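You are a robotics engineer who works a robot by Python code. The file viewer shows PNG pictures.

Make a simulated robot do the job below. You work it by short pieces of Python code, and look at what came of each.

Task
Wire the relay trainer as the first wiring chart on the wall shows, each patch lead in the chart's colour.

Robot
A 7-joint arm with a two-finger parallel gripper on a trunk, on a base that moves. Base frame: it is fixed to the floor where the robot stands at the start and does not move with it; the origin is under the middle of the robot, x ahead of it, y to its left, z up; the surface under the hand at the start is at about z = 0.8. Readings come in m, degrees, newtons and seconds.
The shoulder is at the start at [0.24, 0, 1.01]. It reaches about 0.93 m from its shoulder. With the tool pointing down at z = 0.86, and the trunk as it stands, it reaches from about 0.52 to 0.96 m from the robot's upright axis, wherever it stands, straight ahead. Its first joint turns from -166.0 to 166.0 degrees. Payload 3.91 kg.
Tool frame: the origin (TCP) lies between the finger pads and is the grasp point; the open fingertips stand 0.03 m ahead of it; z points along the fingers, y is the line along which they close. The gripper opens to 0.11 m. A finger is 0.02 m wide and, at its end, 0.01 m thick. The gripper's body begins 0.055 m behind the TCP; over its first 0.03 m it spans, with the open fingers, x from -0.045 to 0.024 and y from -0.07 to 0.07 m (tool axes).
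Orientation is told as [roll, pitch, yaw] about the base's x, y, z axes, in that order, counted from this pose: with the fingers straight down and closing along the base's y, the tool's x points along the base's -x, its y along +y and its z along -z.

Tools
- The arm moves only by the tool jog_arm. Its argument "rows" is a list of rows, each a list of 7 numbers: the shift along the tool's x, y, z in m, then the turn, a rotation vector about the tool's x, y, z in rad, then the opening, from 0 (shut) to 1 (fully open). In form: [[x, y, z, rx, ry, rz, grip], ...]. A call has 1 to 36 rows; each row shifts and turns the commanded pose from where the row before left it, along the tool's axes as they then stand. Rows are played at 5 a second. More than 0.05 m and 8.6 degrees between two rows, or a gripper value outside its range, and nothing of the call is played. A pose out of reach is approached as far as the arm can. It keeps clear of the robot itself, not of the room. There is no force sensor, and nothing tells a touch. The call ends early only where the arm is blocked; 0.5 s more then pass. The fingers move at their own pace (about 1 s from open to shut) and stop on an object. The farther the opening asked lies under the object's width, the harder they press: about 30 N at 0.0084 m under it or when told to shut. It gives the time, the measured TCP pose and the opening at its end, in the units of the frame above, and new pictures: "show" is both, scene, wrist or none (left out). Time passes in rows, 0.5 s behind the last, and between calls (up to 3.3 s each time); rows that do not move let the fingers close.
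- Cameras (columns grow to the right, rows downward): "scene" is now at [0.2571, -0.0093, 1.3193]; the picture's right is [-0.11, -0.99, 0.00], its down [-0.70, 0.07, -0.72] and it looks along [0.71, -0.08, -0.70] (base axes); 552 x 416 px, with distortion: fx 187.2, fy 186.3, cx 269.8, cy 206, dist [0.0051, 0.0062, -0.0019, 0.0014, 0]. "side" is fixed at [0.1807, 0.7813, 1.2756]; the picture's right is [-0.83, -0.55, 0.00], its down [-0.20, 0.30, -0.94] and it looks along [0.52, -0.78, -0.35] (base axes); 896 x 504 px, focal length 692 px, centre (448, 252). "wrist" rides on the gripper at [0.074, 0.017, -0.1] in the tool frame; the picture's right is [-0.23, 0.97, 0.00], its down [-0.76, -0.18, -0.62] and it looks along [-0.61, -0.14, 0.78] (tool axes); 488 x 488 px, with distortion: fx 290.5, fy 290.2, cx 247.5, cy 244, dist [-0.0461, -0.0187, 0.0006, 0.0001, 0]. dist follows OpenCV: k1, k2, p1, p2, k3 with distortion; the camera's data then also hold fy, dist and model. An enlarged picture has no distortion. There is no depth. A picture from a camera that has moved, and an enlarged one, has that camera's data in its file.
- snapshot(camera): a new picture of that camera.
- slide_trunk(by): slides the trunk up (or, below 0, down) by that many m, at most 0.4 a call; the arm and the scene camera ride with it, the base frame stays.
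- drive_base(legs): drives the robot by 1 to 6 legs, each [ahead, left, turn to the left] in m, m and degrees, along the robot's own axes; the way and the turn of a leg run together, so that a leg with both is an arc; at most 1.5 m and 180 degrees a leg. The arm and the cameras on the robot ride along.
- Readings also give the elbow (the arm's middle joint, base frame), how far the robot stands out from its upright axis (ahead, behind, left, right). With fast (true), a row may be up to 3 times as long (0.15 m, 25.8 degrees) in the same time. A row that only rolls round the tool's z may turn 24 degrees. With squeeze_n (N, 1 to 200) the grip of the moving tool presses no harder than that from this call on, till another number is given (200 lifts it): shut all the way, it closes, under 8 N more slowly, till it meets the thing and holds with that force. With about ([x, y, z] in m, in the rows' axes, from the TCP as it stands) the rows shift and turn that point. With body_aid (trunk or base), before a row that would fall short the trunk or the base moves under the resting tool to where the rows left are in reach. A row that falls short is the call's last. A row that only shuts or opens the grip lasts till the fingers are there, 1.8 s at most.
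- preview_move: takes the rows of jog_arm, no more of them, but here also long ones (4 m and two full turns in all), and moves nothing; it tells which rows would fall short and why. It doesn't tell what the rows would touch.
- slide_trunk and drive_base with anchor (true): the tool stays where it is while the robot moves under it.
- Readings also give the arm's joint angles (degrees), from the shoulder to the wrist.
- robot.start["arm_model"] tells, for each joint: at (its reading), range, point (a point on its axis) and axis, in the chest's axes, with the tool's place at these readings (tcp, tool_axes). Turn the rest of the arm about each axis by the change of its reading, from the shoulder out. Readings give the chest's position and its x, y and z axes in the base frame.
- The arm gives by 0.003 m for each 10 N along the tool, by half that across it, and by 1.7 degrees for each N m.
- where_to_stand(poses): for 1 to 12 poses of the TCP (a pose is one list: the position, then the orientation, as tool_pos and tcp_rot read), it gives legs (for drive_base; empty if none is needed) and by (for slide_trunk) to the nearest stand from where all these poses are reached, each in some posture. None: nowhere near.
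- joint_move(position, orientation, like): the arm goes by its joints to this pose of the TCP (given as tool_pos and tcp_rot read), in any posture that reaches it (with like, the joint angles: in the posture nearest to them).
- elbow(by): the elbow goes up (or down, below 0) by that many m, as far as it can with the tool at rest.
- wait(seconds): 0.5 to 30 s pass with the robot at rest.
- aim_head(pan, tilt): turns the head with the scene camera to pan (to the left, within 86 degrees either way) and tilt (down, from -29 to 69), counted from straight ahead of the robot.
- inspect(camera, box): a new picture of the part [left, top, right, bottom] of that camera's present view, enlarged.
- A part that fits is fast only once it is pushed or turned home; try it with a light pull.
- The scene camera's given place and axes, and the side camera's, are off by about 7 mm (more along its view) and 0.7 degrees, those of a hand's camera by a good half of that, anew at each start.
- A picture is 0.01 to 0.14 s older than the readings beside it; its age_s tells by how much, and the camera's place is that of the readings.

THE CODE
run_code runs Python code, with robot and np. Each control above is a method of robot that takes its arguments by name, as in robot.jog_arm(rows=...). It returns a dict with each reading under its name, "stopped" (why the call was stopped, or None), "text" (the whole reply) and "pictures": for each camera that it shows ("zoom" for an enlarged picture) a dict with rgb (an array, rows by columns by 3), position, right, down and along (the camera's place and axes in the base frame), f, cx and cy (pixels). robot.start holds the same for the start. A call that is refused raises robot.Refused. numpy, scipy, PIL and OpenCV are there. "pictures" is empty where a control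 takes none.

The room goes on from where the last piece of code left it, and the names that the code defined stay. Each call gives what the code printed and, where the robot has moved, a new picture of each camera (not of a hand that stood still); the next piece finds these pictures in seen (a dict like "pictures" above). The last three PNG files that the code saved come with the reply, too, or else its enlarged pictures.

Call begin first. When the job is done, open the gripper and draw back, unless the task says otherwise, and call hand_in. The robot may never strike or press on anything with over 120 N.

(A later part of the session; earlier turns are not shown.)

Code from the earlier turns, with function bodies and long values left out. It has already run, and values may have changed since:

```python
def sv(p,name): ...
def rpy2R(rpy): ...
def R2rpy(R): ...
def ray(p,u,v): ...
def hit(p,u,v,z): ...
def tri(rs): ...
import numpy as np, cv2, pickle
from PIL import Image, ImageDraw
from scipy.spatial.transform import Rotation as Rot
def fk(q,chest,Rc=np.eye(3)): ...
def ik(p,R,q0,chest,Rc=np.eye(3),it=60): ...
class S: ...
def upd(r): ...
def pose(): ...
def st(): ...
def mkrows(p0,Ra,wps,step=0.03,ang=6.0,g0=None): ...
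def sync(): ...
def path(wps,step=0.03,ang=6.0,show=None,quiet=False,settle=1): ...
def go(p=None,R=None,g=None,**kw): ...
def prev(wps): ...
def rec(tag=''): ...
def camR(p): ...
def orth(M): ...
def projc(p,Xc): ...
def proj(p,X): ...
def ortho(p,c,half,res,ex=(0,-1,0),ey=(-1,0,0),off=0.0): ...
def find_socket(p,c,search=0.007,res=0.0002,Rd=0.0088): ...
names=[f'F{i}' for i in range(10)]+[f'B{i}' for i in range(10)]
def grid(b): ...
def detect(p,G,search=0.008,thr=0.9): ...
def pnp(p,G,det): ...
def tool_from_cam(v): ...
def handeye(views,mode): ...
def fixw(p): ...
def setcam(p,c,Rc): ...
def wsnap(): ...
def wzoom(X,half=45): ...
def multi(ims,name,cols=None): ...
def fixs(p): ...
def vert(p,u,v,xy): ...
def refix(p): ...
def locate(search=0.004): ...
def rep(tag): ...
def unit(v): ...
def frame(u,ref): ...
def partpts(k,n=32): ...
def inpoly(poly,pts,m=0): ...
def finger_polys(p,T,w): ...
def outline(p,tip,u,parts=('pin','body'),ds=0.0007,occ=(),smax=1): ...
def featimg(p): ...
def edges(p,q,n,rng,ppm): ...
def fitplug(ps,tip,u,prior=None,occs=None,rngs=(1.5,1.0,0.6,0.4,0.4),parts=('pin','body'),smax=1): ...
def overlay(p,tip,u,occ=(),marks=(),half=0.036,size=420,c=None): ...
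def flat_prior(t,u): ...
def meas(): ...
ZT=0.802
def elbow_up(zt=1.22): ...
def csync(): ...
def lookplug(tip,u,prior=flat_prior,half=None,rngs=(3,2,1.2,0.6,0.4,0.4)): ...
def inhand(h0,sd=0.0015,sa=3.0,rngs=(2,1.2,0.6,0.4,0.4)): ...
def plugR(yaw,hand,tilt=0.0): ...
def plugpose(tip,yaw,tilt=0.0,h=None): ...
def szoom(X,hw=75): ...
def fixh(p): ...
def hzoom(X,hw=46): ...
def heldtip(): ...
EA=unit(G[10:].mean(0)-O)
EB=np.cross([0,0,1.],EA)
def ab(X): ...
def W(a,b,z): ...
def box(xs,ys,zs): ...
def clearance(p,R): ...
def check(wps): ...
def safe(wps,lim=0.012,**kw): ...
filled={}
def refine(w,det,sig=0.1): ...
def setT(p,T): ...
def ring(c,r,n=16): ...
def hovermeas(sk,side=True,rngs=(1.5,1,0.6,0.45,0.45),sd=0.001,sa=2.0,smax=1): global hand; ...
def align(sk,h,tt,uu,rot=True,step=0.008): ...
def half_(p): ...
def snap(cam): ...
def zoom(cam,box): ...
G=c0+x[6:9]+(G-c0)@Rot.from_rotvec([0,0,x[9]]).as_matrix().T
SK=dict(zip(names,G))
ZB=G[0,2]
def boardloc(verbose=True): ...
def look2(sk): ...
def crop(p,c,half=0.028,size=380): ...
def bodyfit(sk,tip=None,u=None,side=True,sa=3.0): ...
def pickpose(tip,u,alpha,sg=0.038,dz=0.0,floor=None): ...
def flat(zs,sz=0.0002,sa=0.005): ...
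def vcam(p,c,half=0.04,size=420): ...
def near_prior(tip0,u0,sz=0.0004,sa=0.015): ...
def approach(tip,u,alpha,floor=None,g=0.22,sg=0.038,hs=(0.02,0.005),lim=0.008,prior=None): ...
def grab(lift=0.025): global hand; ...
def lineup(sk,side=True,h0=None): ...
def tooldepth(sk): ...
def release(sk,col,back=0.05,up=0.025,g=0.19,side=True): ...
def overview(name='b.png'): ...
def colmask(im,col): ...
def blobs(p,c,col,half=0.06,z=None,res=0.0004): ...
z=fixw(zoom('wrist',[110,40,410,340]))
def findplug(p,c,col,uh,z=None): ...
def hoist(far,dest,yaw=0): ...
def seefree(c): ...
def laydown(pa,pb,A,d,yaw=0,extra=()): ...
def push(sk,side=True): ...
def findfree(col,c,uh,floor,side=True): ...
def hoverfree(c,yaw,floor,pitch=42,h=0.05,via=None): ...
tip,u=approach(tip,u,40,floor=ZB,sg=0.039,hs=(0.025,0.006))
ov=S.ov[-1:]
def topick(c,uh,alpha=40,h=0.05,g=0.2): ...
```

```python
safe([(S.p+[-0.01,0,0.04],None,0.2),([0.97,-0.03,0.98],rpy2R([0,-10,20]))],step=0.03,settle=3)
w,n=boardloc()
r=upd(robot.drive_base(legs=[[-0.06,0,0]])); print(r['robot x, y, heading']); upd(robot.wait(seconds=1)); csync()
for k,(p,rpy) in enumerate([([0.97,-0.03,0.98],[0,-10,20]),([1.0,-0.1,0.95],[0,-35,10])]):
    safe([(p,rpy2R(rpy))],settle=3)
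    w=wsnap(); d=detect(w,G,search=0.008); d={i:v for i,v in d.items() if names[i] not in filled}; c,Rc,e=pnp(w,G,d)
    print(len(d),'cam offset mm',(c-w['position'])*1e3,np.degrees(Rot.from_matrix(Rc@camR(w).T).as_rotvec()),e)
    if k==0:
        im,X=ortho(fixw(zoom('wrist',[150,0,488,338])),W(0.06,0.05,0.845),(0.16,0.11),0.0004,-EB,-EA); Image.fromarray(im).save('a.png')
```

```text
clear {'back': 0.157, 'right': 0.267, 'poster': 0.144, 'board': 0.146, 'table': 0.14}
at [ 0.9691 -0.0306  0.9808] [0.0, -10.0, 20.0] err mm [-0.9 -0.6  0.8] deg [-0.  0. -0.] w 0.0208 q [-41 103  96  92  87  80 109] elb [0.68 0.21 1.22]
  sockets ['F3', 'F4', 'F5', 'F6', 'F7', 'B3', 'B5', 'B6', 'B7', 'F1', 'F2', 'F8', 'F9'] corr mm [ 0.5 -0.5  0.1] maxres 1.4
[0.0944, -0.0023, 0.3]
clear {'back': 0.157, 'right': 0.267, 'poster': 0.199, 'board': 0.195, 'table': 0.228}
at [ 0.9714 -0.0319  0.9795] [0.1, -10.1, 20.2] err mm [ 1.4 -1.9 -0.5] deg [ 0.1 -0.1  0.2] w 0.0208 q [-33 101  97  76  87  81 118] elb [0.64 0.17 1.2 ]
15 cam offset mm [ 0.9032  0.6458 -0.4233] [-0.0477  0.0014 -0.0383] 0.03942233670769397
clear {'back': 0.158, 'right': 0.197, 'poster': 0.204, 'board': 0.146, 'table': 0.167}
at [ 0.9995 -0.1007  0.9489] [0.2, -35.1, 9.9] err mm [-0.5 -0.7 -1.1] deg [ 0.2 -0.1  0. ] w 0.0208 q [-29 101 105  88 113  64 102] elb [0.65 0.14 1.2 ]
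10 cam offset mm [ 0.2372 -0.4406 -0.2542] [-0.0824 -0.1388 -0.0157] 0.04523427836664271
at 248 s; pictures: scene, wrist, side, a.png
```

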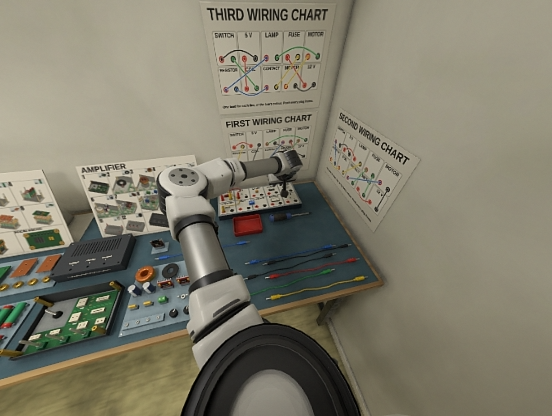

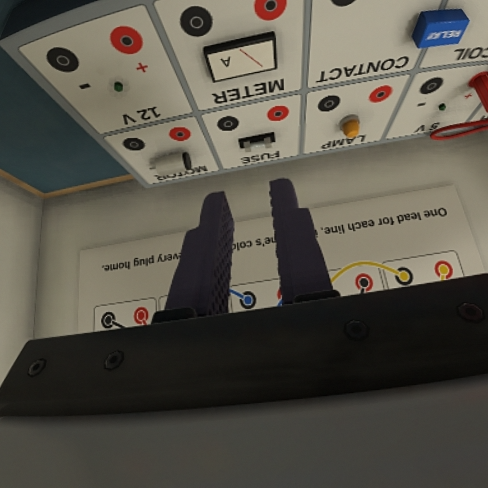

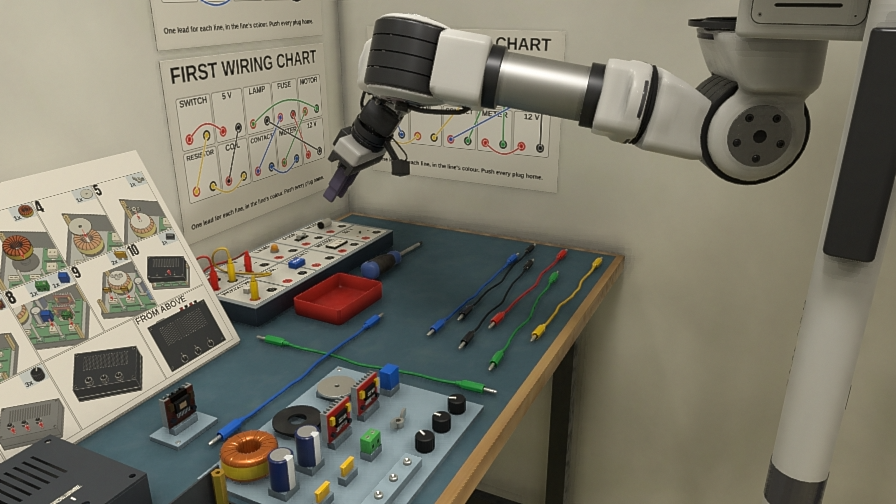

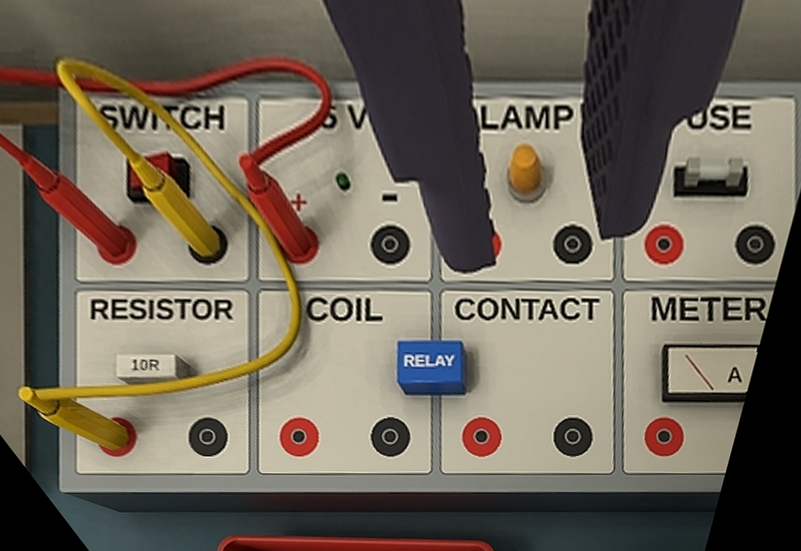

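```python
def pickfirst(col,c,uh,g=0.2,alpha=40,move=True):
    global tip,u
    if move: topick(c,uh,alpha,g=g)
    z=wzoom([c[0],c[1],0.8075],70)
    tip,u=findplug(z,c,col,uh)
    tip,u=approach(tip,u,alpha,g=g,sg=0.0385,hs=(0.02,0.006),prior=flat(ZT)); ov=S.ov[-1:]
    print('q',S.last['joint angles'])
    if abs(S.h0[0][1]-S.h0[1][1]*0.038)>0.003 : multi(ov,'c.png'); raise RuntimeError('off centre')
    ov.append(grab()); multi(ov,'c.png')
    if not 0.009<S.last['grip_width']<0.0112: raise RuntimeError('width')
pickfirst('green',[0.642,-0.235],[0.21,-0.98,0])
```

```text
clear {'back': 0.169, 'right': 0.197, 'poster': 0.259, 'board': 0.15, 'table': 0.077}
at [ 0.6368 -0.2135  0.8785] [0.2, 49.8, 102.2] err mm [-0.5 -0.6  0.8] deg [ 0.2  0.2 -0. ] w 0.0209 q [-63  75 110 141 119  40  -5] elb [0.51 0.29 1.03]
blob [ 0.6424 -0.2343  0.8075] [ 0.1851 -0.9827 -0.    ] 376 off [0. 1.]
plug tip [ 0.6472 -0.2654  0.8076] u [ 0.1912 -0.9815  0.0027] inl [(141, 147)] moved [-1.1  0.4  0.1]
plug tip [ 0.6485 -0.266   0.8075] u [ 0.1919 -0.9814  0.0007] inl [(140, 149)] moved [ 1.3 -0.6 -0.1]
plug tip [ 0.6475 -0.2658  0.8075] u [ 0.1922 -0.9813  0.001 ] inl [(140, 149)] moved [-1.   0.1  0. ]
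corner [ 0.6411 -0.2286  0.8001] grasp pt in tool [-4.5  0.9 25.1] elbow [0.5121, 0.2859, 1.0034]
q [-62.7, 72.0, 117.2, 136.2, 121.4, 35.6, 0.6]
width 0.0095
in hand tip [20.5678  0.1943 54.246 ] u [ 0.666  -0.0059  0.7459] alpha 41.8 grasp pt [-4.7398  0.4192 25.9004] [(79, 82)]
at 261 s; pictures: scene, wrist, side, c.png
```

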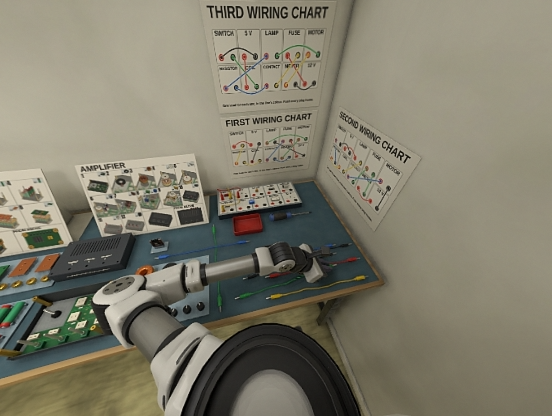

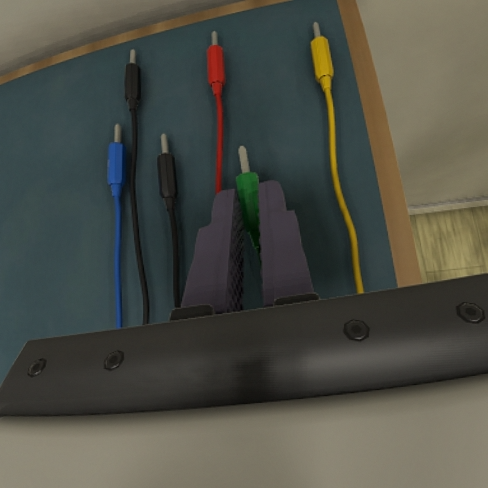

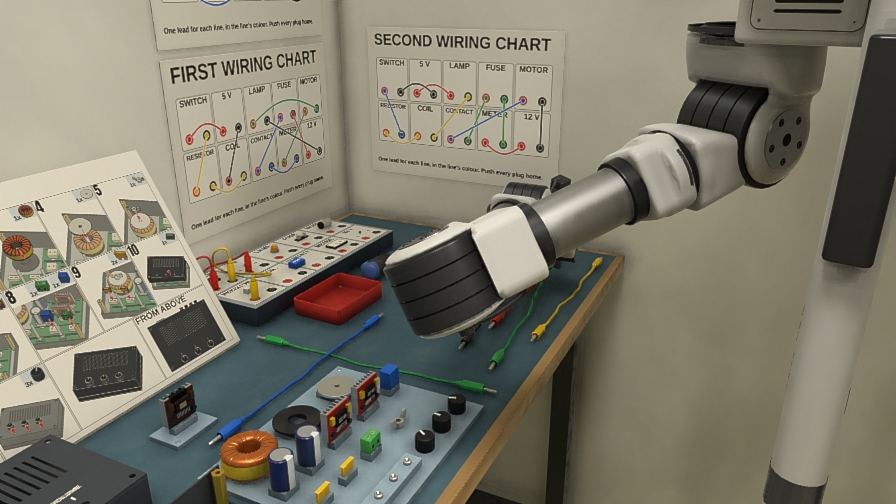

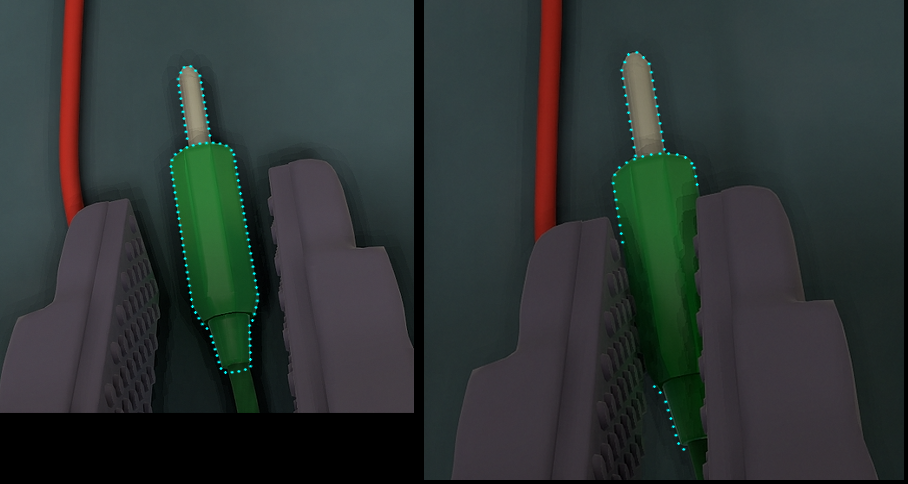

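```python
def hoist(far,dest,yaw=0):
    p,R=S.p,S.R; x=max(far[0],0.69); yw=R2rpy(R)[2]
    wps=[([p[0]*0.5+x*0.5,p[1]*0.7+far[1]*0.3,0.95],rpy2R([0,25,min(yw,90)])),([x,far[1]-0.09,1.04],rpy2R([0,5,65])),([x+0.01,far[1]-0.05,1.12],rpy2R([0,-10,45])),plugpose([x+0.09,far[1]-0.05,1.09],25),plugpose([dest[0],dest[1],1.085],yaw)]
    safe(wps,step=0.018,ang=5,settle=10)
elbow_up(1.12)
hoist([0.585,0.045],[0.965,-0.185])
a,b=seefree([0.99,-0.17,0.89]); multi([a,b],'a.png')
```

```text
elbow [0.568 0.276 1.119]
clear {'back': 0.241, 'right': 0.125, 'poster': 0.381, 'board': 0.261, 'table': 0.064}
at [ 0.9428 -0.1882  1.14  ] [0.4, -42.1, -0.6] err mm [-1.4 -2.7  0.8] deg [-0.  -0.3 -0.3] w 0.0095 q [-28 108  81  95 111  81 111] elb [0.65 0.13 1.24]
at 274 s; pictures: scene, wrist, side, a.png
```

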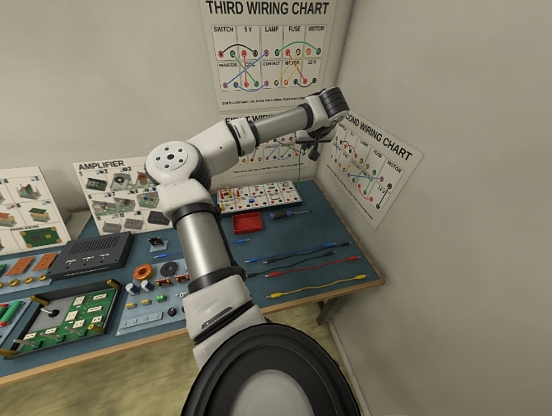

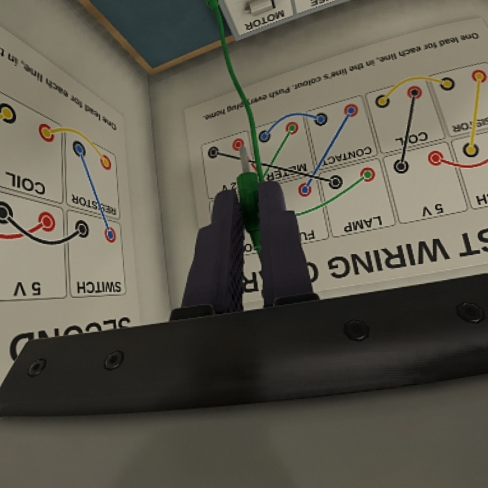

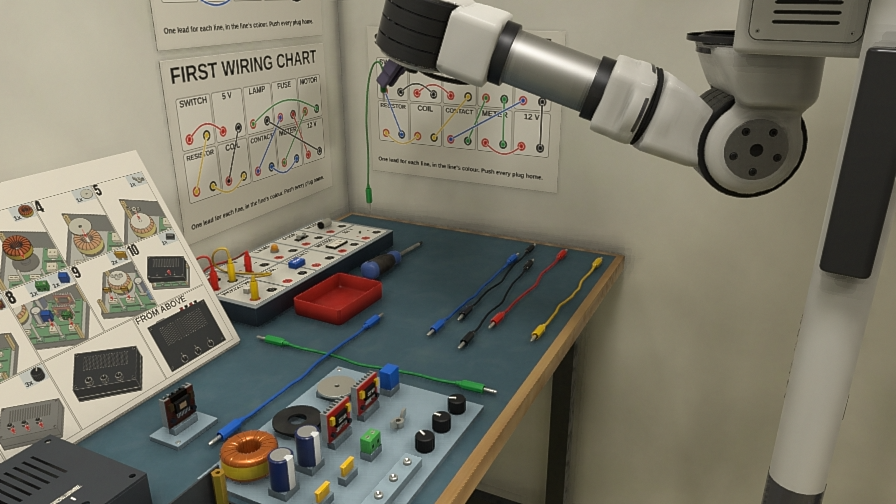

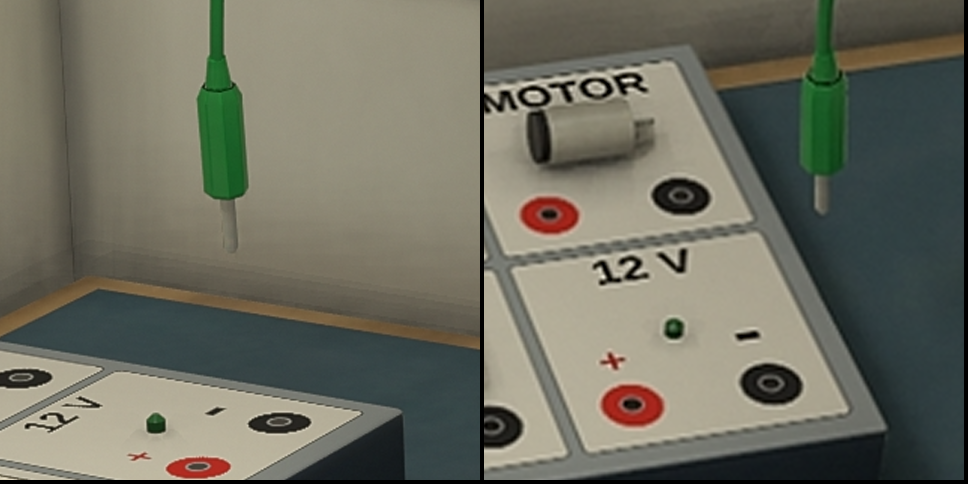

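```python
laydown((231,253),(822-484,215),W(-0.008,-0.181,ZB),EB)
elbow_up(1.26)
safe([plugpose(W(0.015,-0.04,0.94),5),plugpose(SK['B4']+[-0.02,-0.002,0.045],10),plugpose(SK['B4']+[0,0,0.028],10)],step=0.01,ang=3,settle=3)
elbow_up(1.22)
overview(); lineup('B4')
```

```text
free tip [ 1.0202 -0.2028  0.8721] [0.001 0.001] off [ 0.0559 -0.0153 -0.214 ]
elbow [0.607 0.201 1.245]
clear {'back': 0.133, 'right': 0.205, 'poster': 0.148, 'board': 0.098, 'table': 0.119}
at [1.0339 0.0041 0.9156] [0.1, -41.8, 9.5] err mm [ 3.1 -1.9 -2. ] deg [-0.3 -0.1 -0.4] w 0.0095 q [-39  97 106  87 124  55 107] elb [0.63 0.2  1.16]
elbow [0.636 0.174 1.226]
  sockets ['B3', 'B4', 'B5', 'B7'] corr mm [ 0.1 -0.8  0. ] maxres 1.6
  tip-socket mm [ 3.5  -1.83 26.73] tilt deg [-0.4  0.9] inl [(65, 80), (64, 76)] hand tip [20.3  0.8 55.1] alpha 42.0
  sockets ['B3', 'B4', 'B7'] corr mm [-0.9  0.4  0.2] maxres 0.7
  tip-socket mm [-0.9  -0.46  7.43] tilt deg [0.3 0.4] inl [(77, 81), (59, 76)] hand tip [20.3  0.8 55.1] alpha 41.8
  sockets ['B3', 'B4', 'F5', 'B7'] corr mm [ 0.1 -0.4  0. ] maxres 1.1
  tip-socket mm [-0.15  0.11  4.  ] tilt deg [0.3 0.4] inl [(77, 81), (60, 76)] hand tip [20.2  0.8 55.2] alpha 41.8
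at 294 s; pictures: scene, wrist, side, b.png, a.png
```

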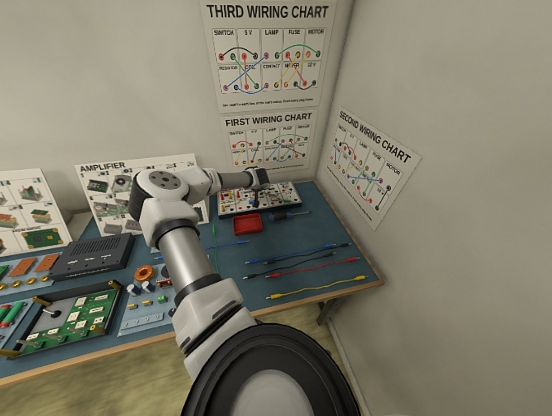

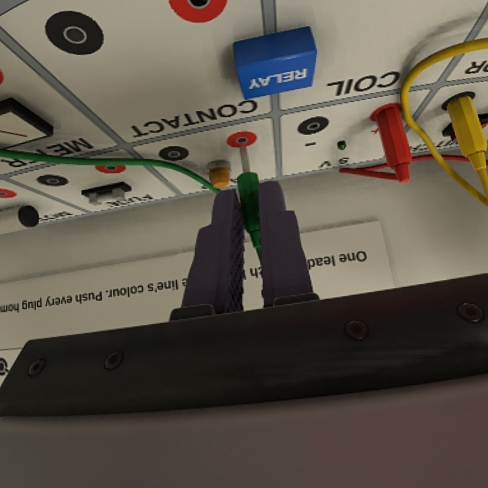

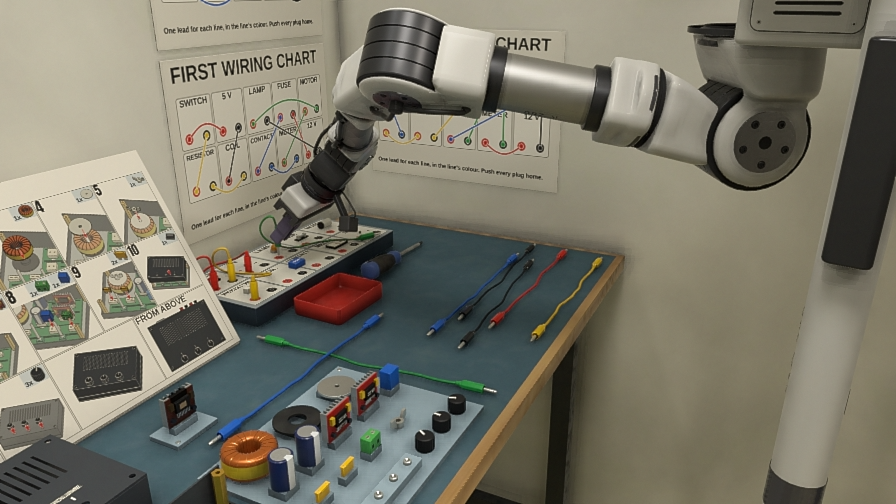

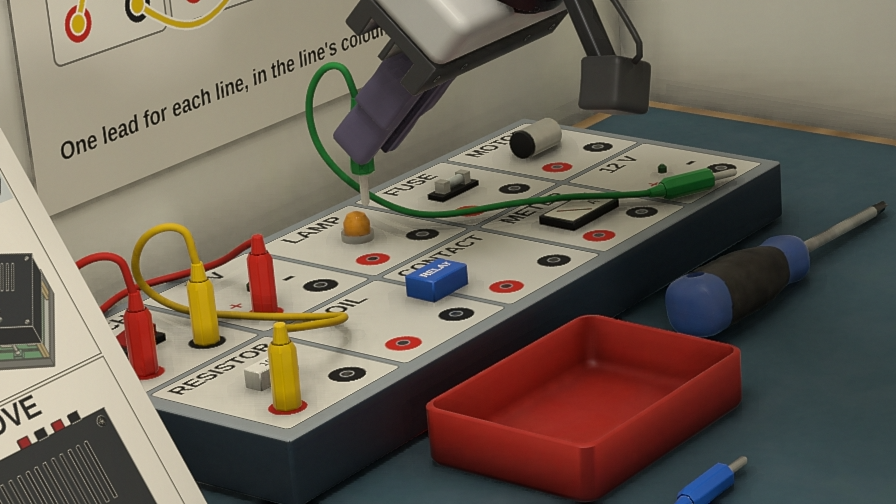

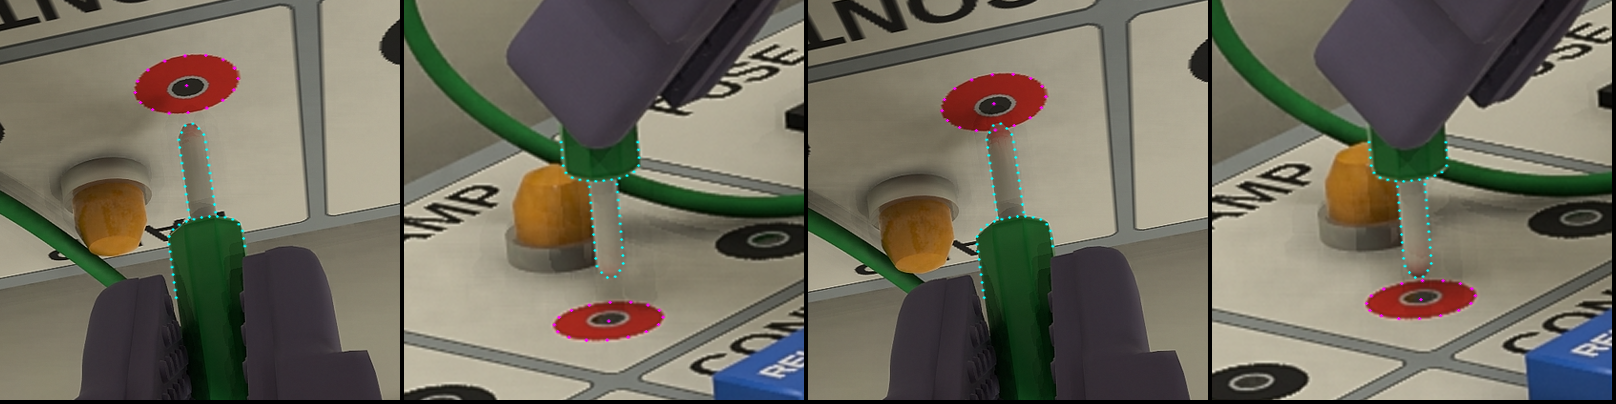

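```python
push('B4'); release('B4','green'); multi(S.ov,'c.png')
c=W(-0.004,-0.135,0)
hoverfree(c,97,ZB)
tip,u=findfree('green',W(-0.004,-0.145,0),-EB,ZB); print(ab(tip))
```

```text
depths [4.6, 10.7, 15.9] last cmd 22 under light pull 16.3
at [0.9965 0.002  0.9365] [-1.1, -42.0, 10.3] err mm [0.2 1.  1.5] deg [-0.2  0.1 -0. ] w 0.0207 q [-40 110 116  96 119  48  95] elb [0.61 0.2  1.24]
  depth mm 16.48 tilt [-1.  -0.6] [(99, 107), (92, 102)] tool says [-32.7  -4.9  46.9] cmd [-33.2  -5.2  45.1]
clear {'back': 0.119, 'right': 0.219, 'poster': 0.169, 'board': 0.09, 'table': 0.123}
at [ 0.986  -0.14    0.9136] [0.1, 42.2, 96.9] err mm [ 0.9  0.5 -0.8] deg [-0.2  0.  -0.2] w 0.0327 q [-32  84  92  66  59  61  60] elb [0.65 0.17 1.09]
elbow [0.663 0.129 1.201]
blob [ 0.9838 -0.1452  0.8424] [-0.2479 -0.9688  0.    ] 319 off [-4. 18.]
  hyp 0 [ 0.9758 -0.1767  0.8409] [-0.2522 -0.9677  0.003 ] [(132, 143)] [(131, 143), (117, 134)]
  hyp 10.5 [ 0.9762 -0.1763  0.8377] [-0.2372 -0.9634 -0.1249] [(127, 146)] [(131, 145), (57, 131)]
[-0.0177 -0.1571  0.8409]
at 309 s; pictures: scene, wrist, side, c.png, a.png
```

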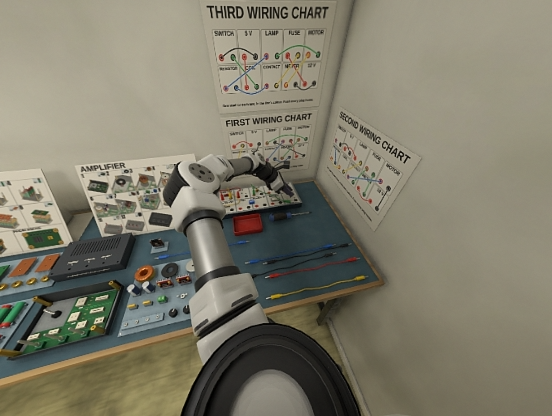

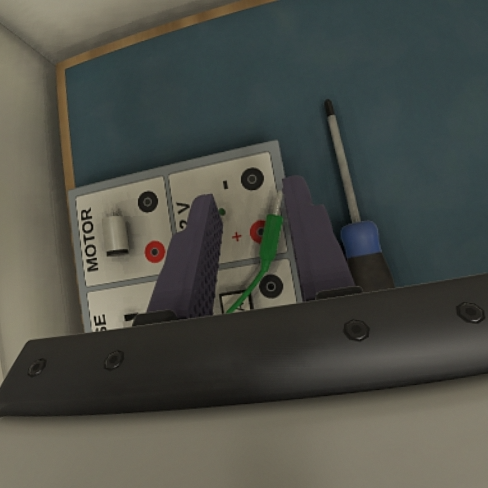

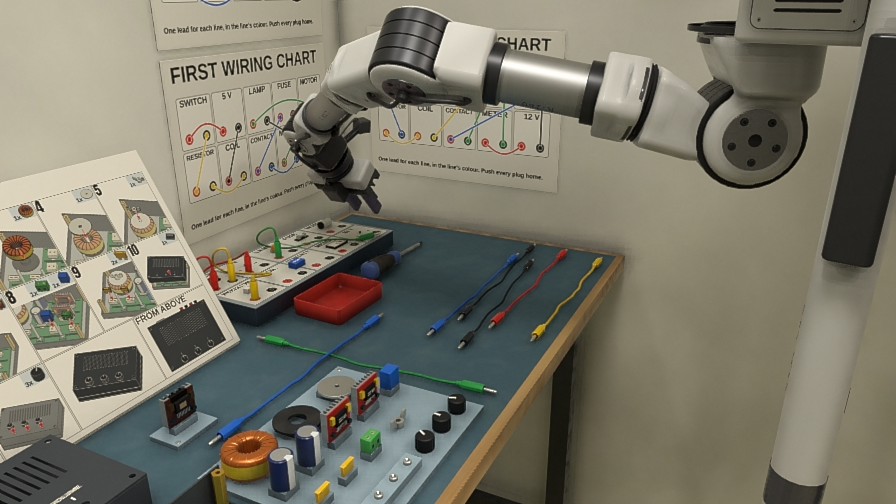

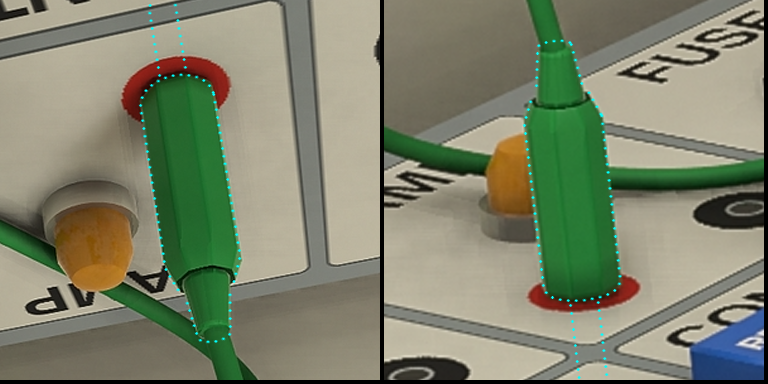

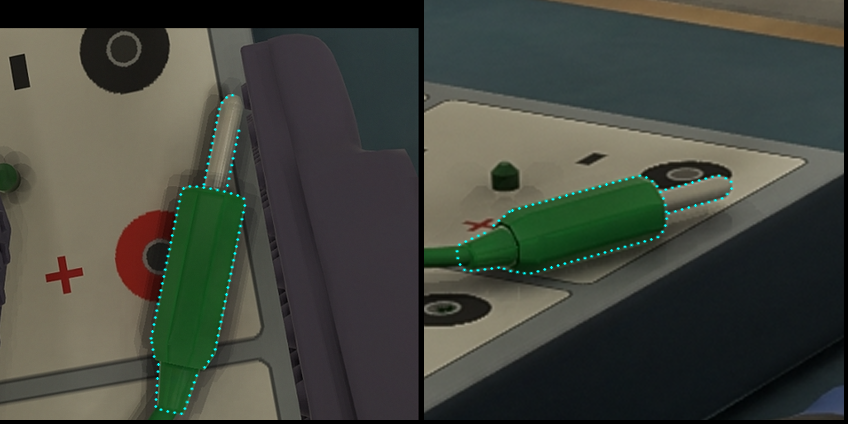

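```python
def vstrip(p,sk,res=0.00008):
    c=SK[sk]; d=unit((c-p['position'])*[1,1,0]); ex=np.cross(d,[0,0,1.])
    im,X=ortho(p,c+[0,0,0.018]-d*0.0055,(0.011,0.025),res,ex,(0,0,-1)); im=im.copy()
    for zz in (0,0.03):
        j=int(round((0.043-zz)/res)); im[j,:40]=(255,0,255); im[j,-40:]=(255,0,255)
    cv2.putText(im,sk,(5,20),0,0.7,(255,255,255),2); return im
multi([vstrip(szoom(SK[k]+[0,0,0.02]),k) for k in filled],'a.png')
```

```text
at 309 s; pictures: a.png
```

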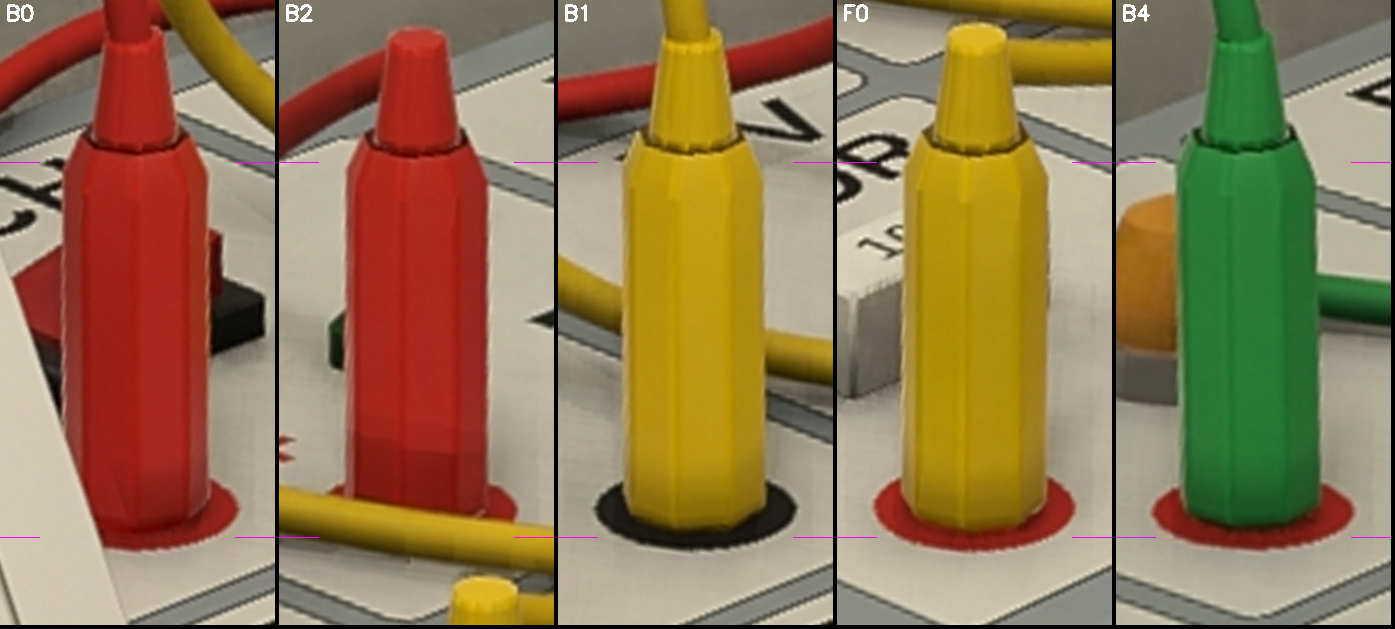

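```python
tip,u=approach(tip,u,41,floor=ZB,sg=0.039,hs=(0.025,0.006)); ov=S.ov[-1:]
ov.append(grab()); multi(ov,'c.png')
safe([(S.p+[0,0.005,0.03],None),plugpose(W(0.03,-0.115,0.89),35),plugpose(W(0.14,-0.13,0.88),10),plugpose(W(0.135,-0.16,0.868),10),plugpose(SK['B9']+[0,0,0.025],10)],step=0.012,ang=4,settle=3)
elbow_up(1.22); overview(); lineup('B9')
```

```text
plug tip [ 0.975  -0.1771  0.8411] u [-0.2535 -0.9672  0.0132] inl [(144, 150)] moved [-0.7 -0.4  0.2]
plug tip [ 0.9758 -0.1766  0.8414] u [-0.2489 -0.9684  0.0124] inl [(141, 150)] moved [0.8 0.5 0.3]
plug tip [ 0.9758 -0.1768  0.8414] u [-0.2489 -0.9684  0.0129] inl [(137, 150)] moved [ 0.  -0.2  0.1]
corner [ 0.9842 -0.1395  0.835 ] grasp pt in tool [-5.3 -1.1 26.3] elbow [0.6839, 0.0726, 1.0937]
width 0.0099
in hand tip [19.7567 -0.0495 56.1261] u [ 0.663  -0.0058  0.7486] alpha 41.5 grasp pt [-5.436   0.1727 27.6783] [(65, 83)]
clear {'back': 0.069, 'right': 0.103, 'poster': 0.131, 'board': 0.056, 'table': 0.089}
at [ 1.0529 -0.1829  0.9162] [0.3, -41.6, 9.8] err mm [ 0.5 -0.2  0.7] deg [-0.1 -0.1 -0. ] w 0.0099 q [-11 103 120  71 112  55  96] elb [0.68 0.04 1.19]
  sockets ['B8', 'B9', 'B6', 'B7'] corr mm [ 0.  -0.3 -0.5] maxres 1.0
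  tip-socket mm [ 0.75  0.57 25.02] tilt deg [0.3 1.1] inl [(73, 81), (60, 81)] hand tip [19.8  0.5 56. ] alpha 41.0
  sockets ['B8', 'B9', 'B6', 'B7'] corr mm [-0.   0.   0.1] maxres 0.7
  tip-socket mm [-0.45 -1.1   8.31] tilt deg [0.8 0.2] inl [(68, 81), (74, 79)] hand tip [19.7  0.5 55.9] alpha 40.4
  sockets ['B8', 'B9', 'B6', 'B7'] corr mm [0.1 0.2 0.3] maxres 1.0
  tip-socket mm [-0.38  1.03  2.69] tilt deg [1.  0.1] inl [(71, 82), (69, 78)] hand tip [19.7  0.6 55.8] alpha 40.2
  sockets ['B8', 'B9', 'B6', 'B7'] corr mm [ 0.  -0.5 -0.3] maxres 1.1
  tip-socket mm [ 0.32 -1.15  2.55] tilt deg [0.8 0.3] inl [(70, 81), (72, 78)] hand tip [19.8  0.6 55.8] alpha 40.3
  sockets ['B8', 'B9', 'B6', 'B7'] corr mm [ 0.4 -0.2  0.2] maxres 1.0
  tip-socket mm [-0.51 -0.04  3.41] tilt deg [0.6 0.3] inl [(71, 81), (71, 79)] hand tip [19.8  0.6 55.9] alpha 40.6
at 329 s; pictures: scene, wrist, side, c.png, b.png, a.png
```

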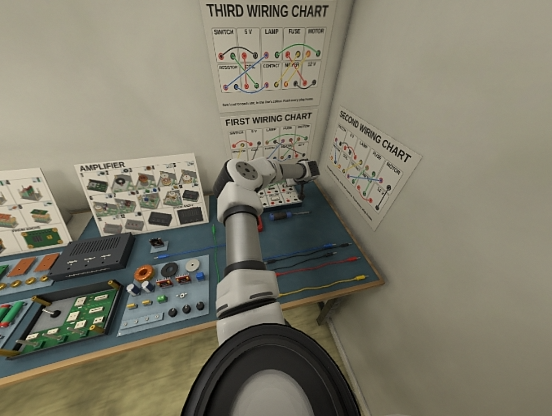

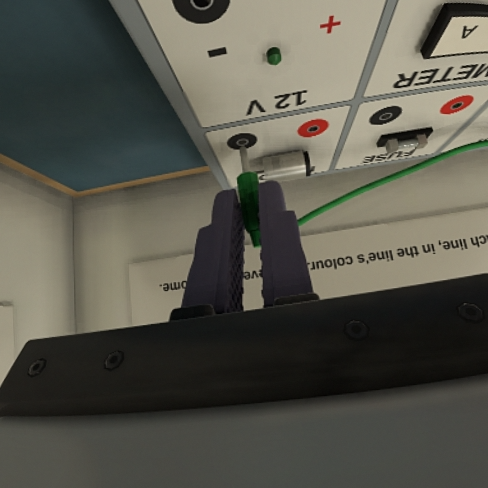

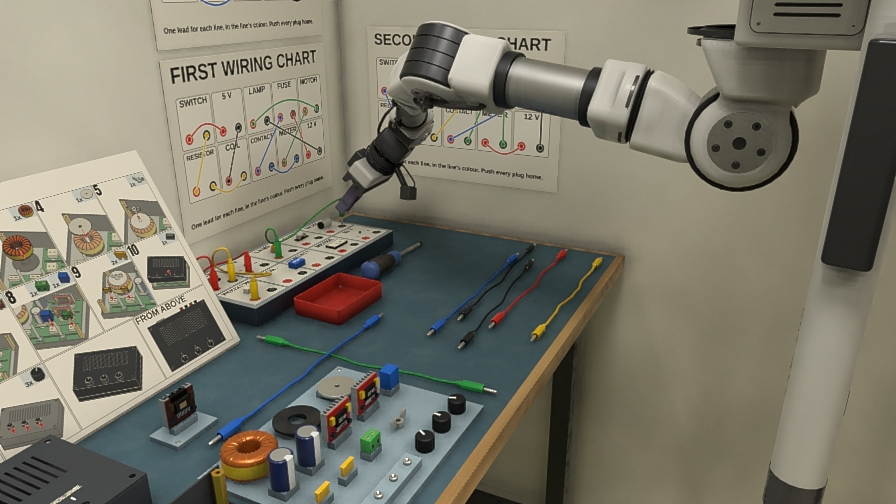

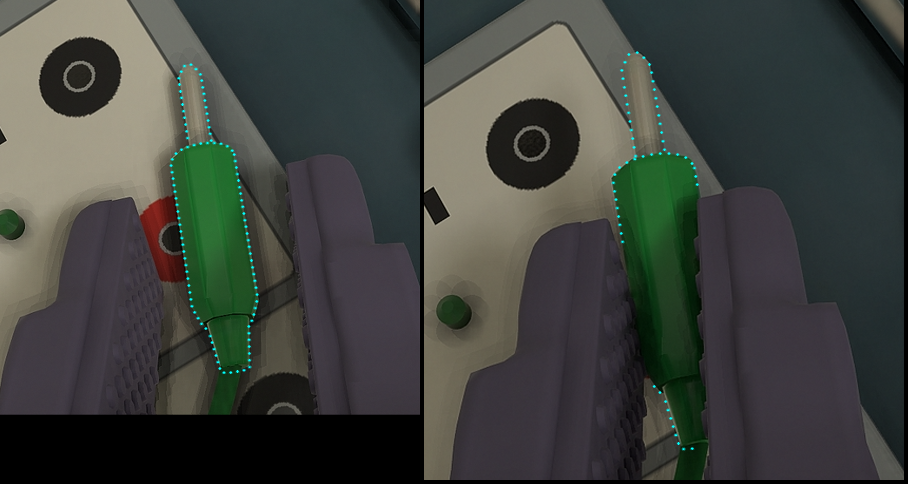

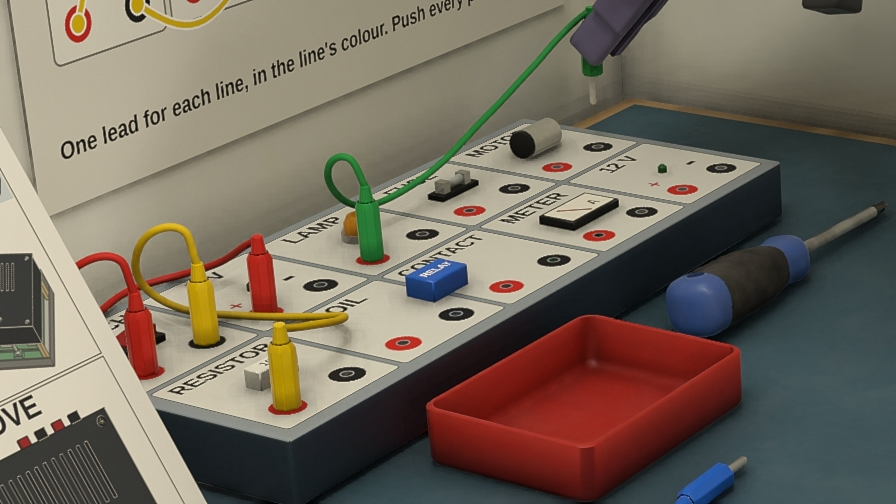

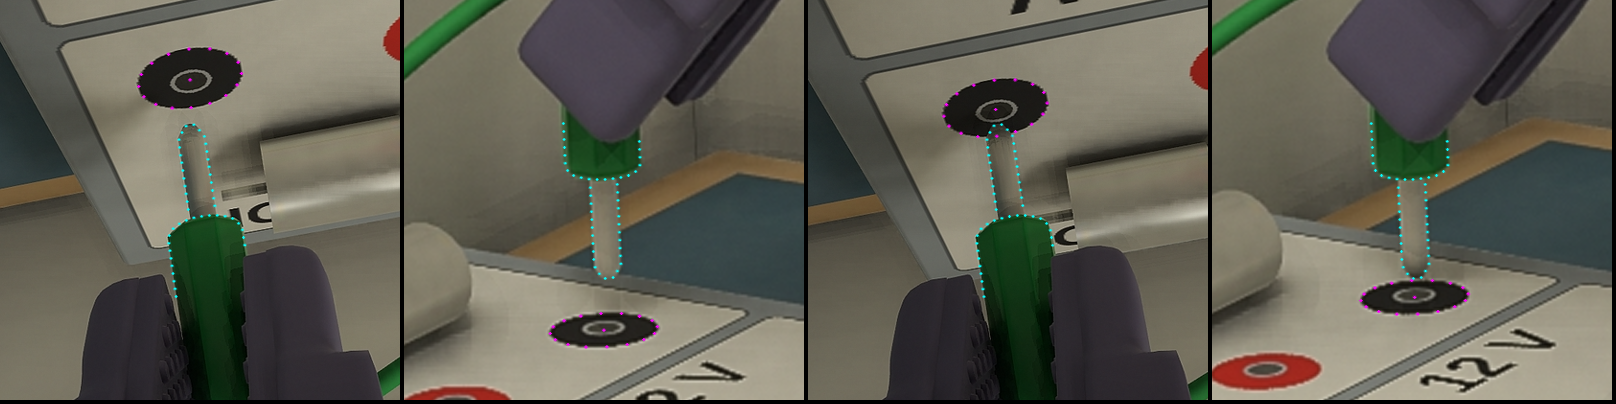

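```python
def topview(b=-0.05,name='b.png'):
    R=rpy2R([0,12,15]); p=W(0.05,b,0.99)
    safe([(S.p+[-0.005,0,0.03],None),(p,R,0.9)],step=0.03,ang=7,settle=3,quiet=True)
    w,n=boardloc(False); z=setT(zoom('wrist',[70,0,400,330]),w['T'])
    im,X=ortho(z,W(0.05,b,0.84),(0.19,0.11),0.0004,-EB,-EA); Image.fromarray(im).save(name)
push('B9'); release('B9','green'); multi([vstrip(szoom(SK[k]+[0,0,0.02]),k,0.00012) for k in ('B0','B4','B9')],'a.png'); overview('c.png')
topview(-0.06)
```

```text
depths [4.5, 11.1, 16.8] last cmd 22 under light pull 17.1
at [ 1.0209 -0.1854  0.9341] [-1.3, -41.1, 10.6] err mm [ 0.6  2.2 -2. ] deg [-0.3  0.1 -0.3] w 0.0208 q [-14 107 118  80 112  57  90] elb [0.68 0.06 1.22]
  depth mm 16.56 tilt [ 0.2 -1.2] [(91, 105), (86, 103)] tool says [-31.9  -3.6  44.8] cmd [-32.5  -5.3  45.6]
{'back': np.float64(0.036), 'right': np.float64(0.108), 'poster': np.float64(0.219), 'board': np.float64(0.129), 'table': np.float64(0.141)} would fall short: row 2 (row 2: the arm is stretched; short by 0.016 m and 7.0 degrees; no clear posture reaches the last pose from here; it does with the base 0.1 m ahead and 0.0 to the left; it does with the tool turned by [8.0, -29.0, 0.0] degrees about the base axes; with body_aid the robot looks for a place from which the rows are in reach)
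Traceback (most recent call last):
  File "code60", line 8, in <module>
    topview(-0.06)
    ~~~~~~~^^^^^^^
  File "code60", line 4, in topview
    safe([(S.p+[-0.005,0,0.03],None),(p,R,0.9)],step=0.03,ang=7,settle=3,quiet=True)
    ~~~~^^^^^^^^^^^^^^^^^^^^^^^^^^^^^^^^^^^^^^^^^^^^^^^^^^^^^^^^^^^^^^^^^^^^^^^^^^^^
  File "code28", line 26, in safe
    print({k:round(v,3) for k,v in c.items()},t); raise RuntimeError('not safe')
                                                  ^^^^^^^^^^^^^^^^^^^^^^^^^^^^^^
RuntimeError: not safe
at 338 s; pictures: scene, wrist, side, a.png, c.png
```

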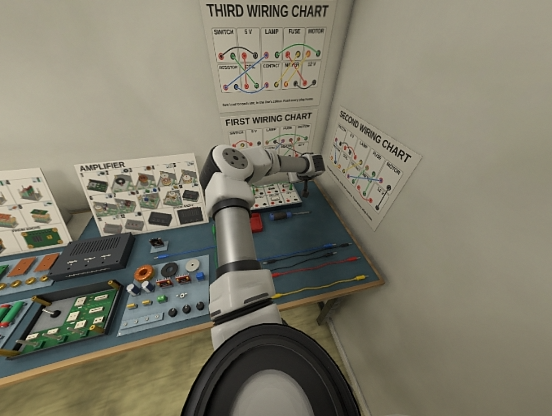

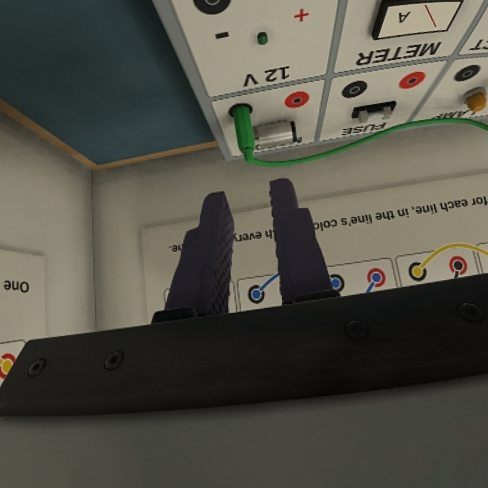

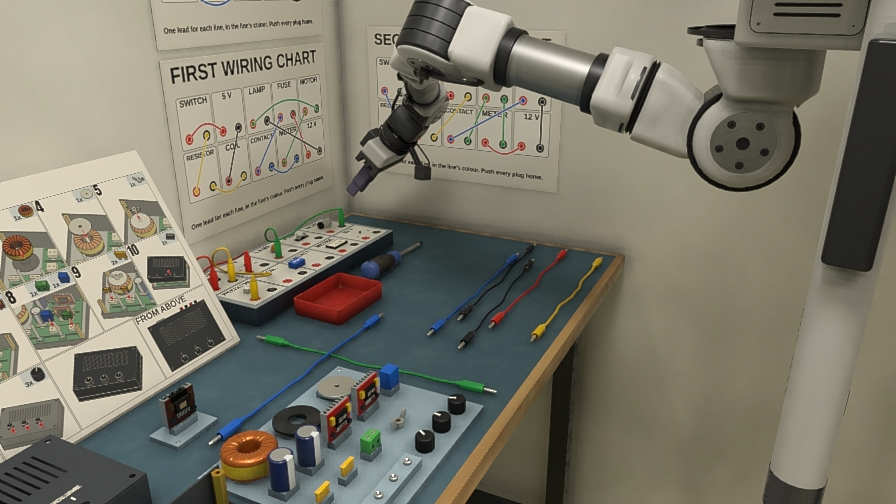

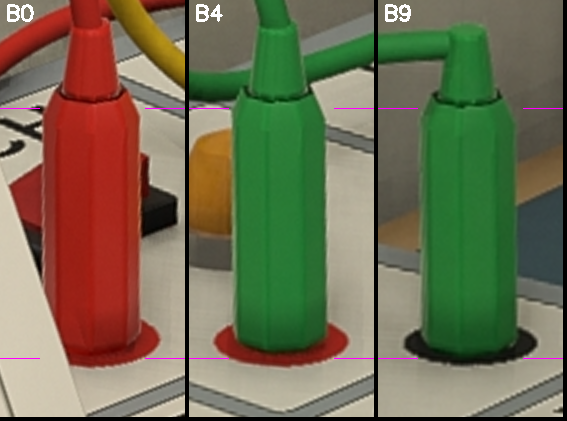

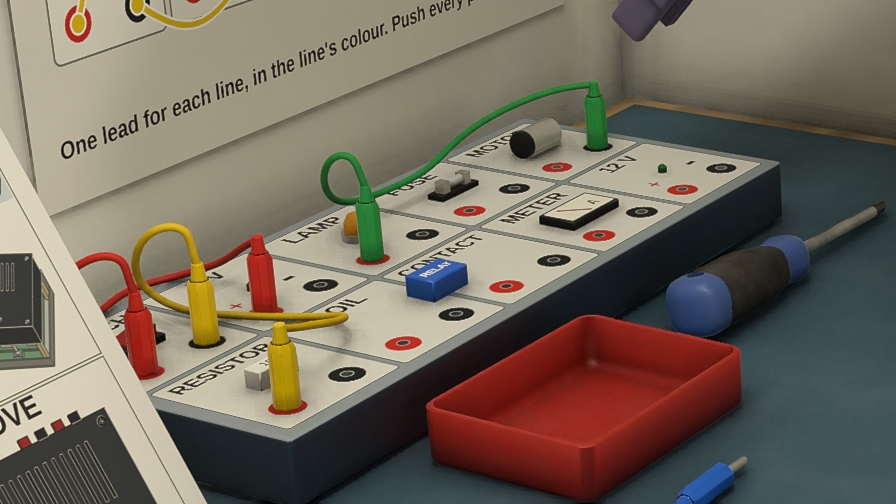

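```python
topick([0.741,-0.339],[0.15,-0.99,0]); elbow_up(1.13)
sv(hzoom(W(0.04,0.0,0.85),50),'b.png')
pickfirst('black',[0.741,-0.339],[0.15,-0.99,0],move=False)
sv(szoom([0.77,0.19,0.805]),'a.png')
```

```text
clear {'back': 0.167, 'right': 0.092, 'poster': 0.283, 'board': 0.13, 'table': 0.077}
at [ 0.7395 -0.3146  0.8801] [-0.1, 50.1, 98.7] err mm [1.9 2.1 2.4] deg [-0.1 -0.1  0.2] w 0.0208 q [-34  91 109 118 104  23  -7] elb [0.65 0.18 1.12]
blob [ 0.7412 -0.3375  0.8075] [ 0.1334 -0.9911 -0.    ] 362 off [0. 1.]
plug tip [ 0.7448 -0.3691  0.8077] u [ 0.1454 -0.9894  0.0043] inl [(137, 150)] moved [-0.7  0.1  0.2]
plug tip [ 0.7455 -0.3692  0.8077] u [ 0.1459 -0.9893  0.0044] inl [(135, 149)] moved [ 0.7 -0.1  0. ]
plug tip [ 0.7457 -0.3702  0.8077] u [ 0.1455 -0.9894  0.0039] inl [(131, 149)] moved [ 0.3 -1.  -0. ]
corner [ 0.7405 -0.3318  0.8019] grasp pt in tool [-5.2  0.4 27. ] elbow [0.6461, 0.1735, 1.0823]
q [-33.8, 84.7, 113.5, 114.1, 109.8, 20.7, -5.6]
width 0.0097
in hand tip [18.7862  0.3077 56.6272] u [ 0.6596 -0.001   0.7516] alpha 41.3 grasp pt [-6.2797  0.3445 28.0667] [(82, 86)]
at 351 s; pictures: scene, wrist, side, b.png, c.png, a.png
```

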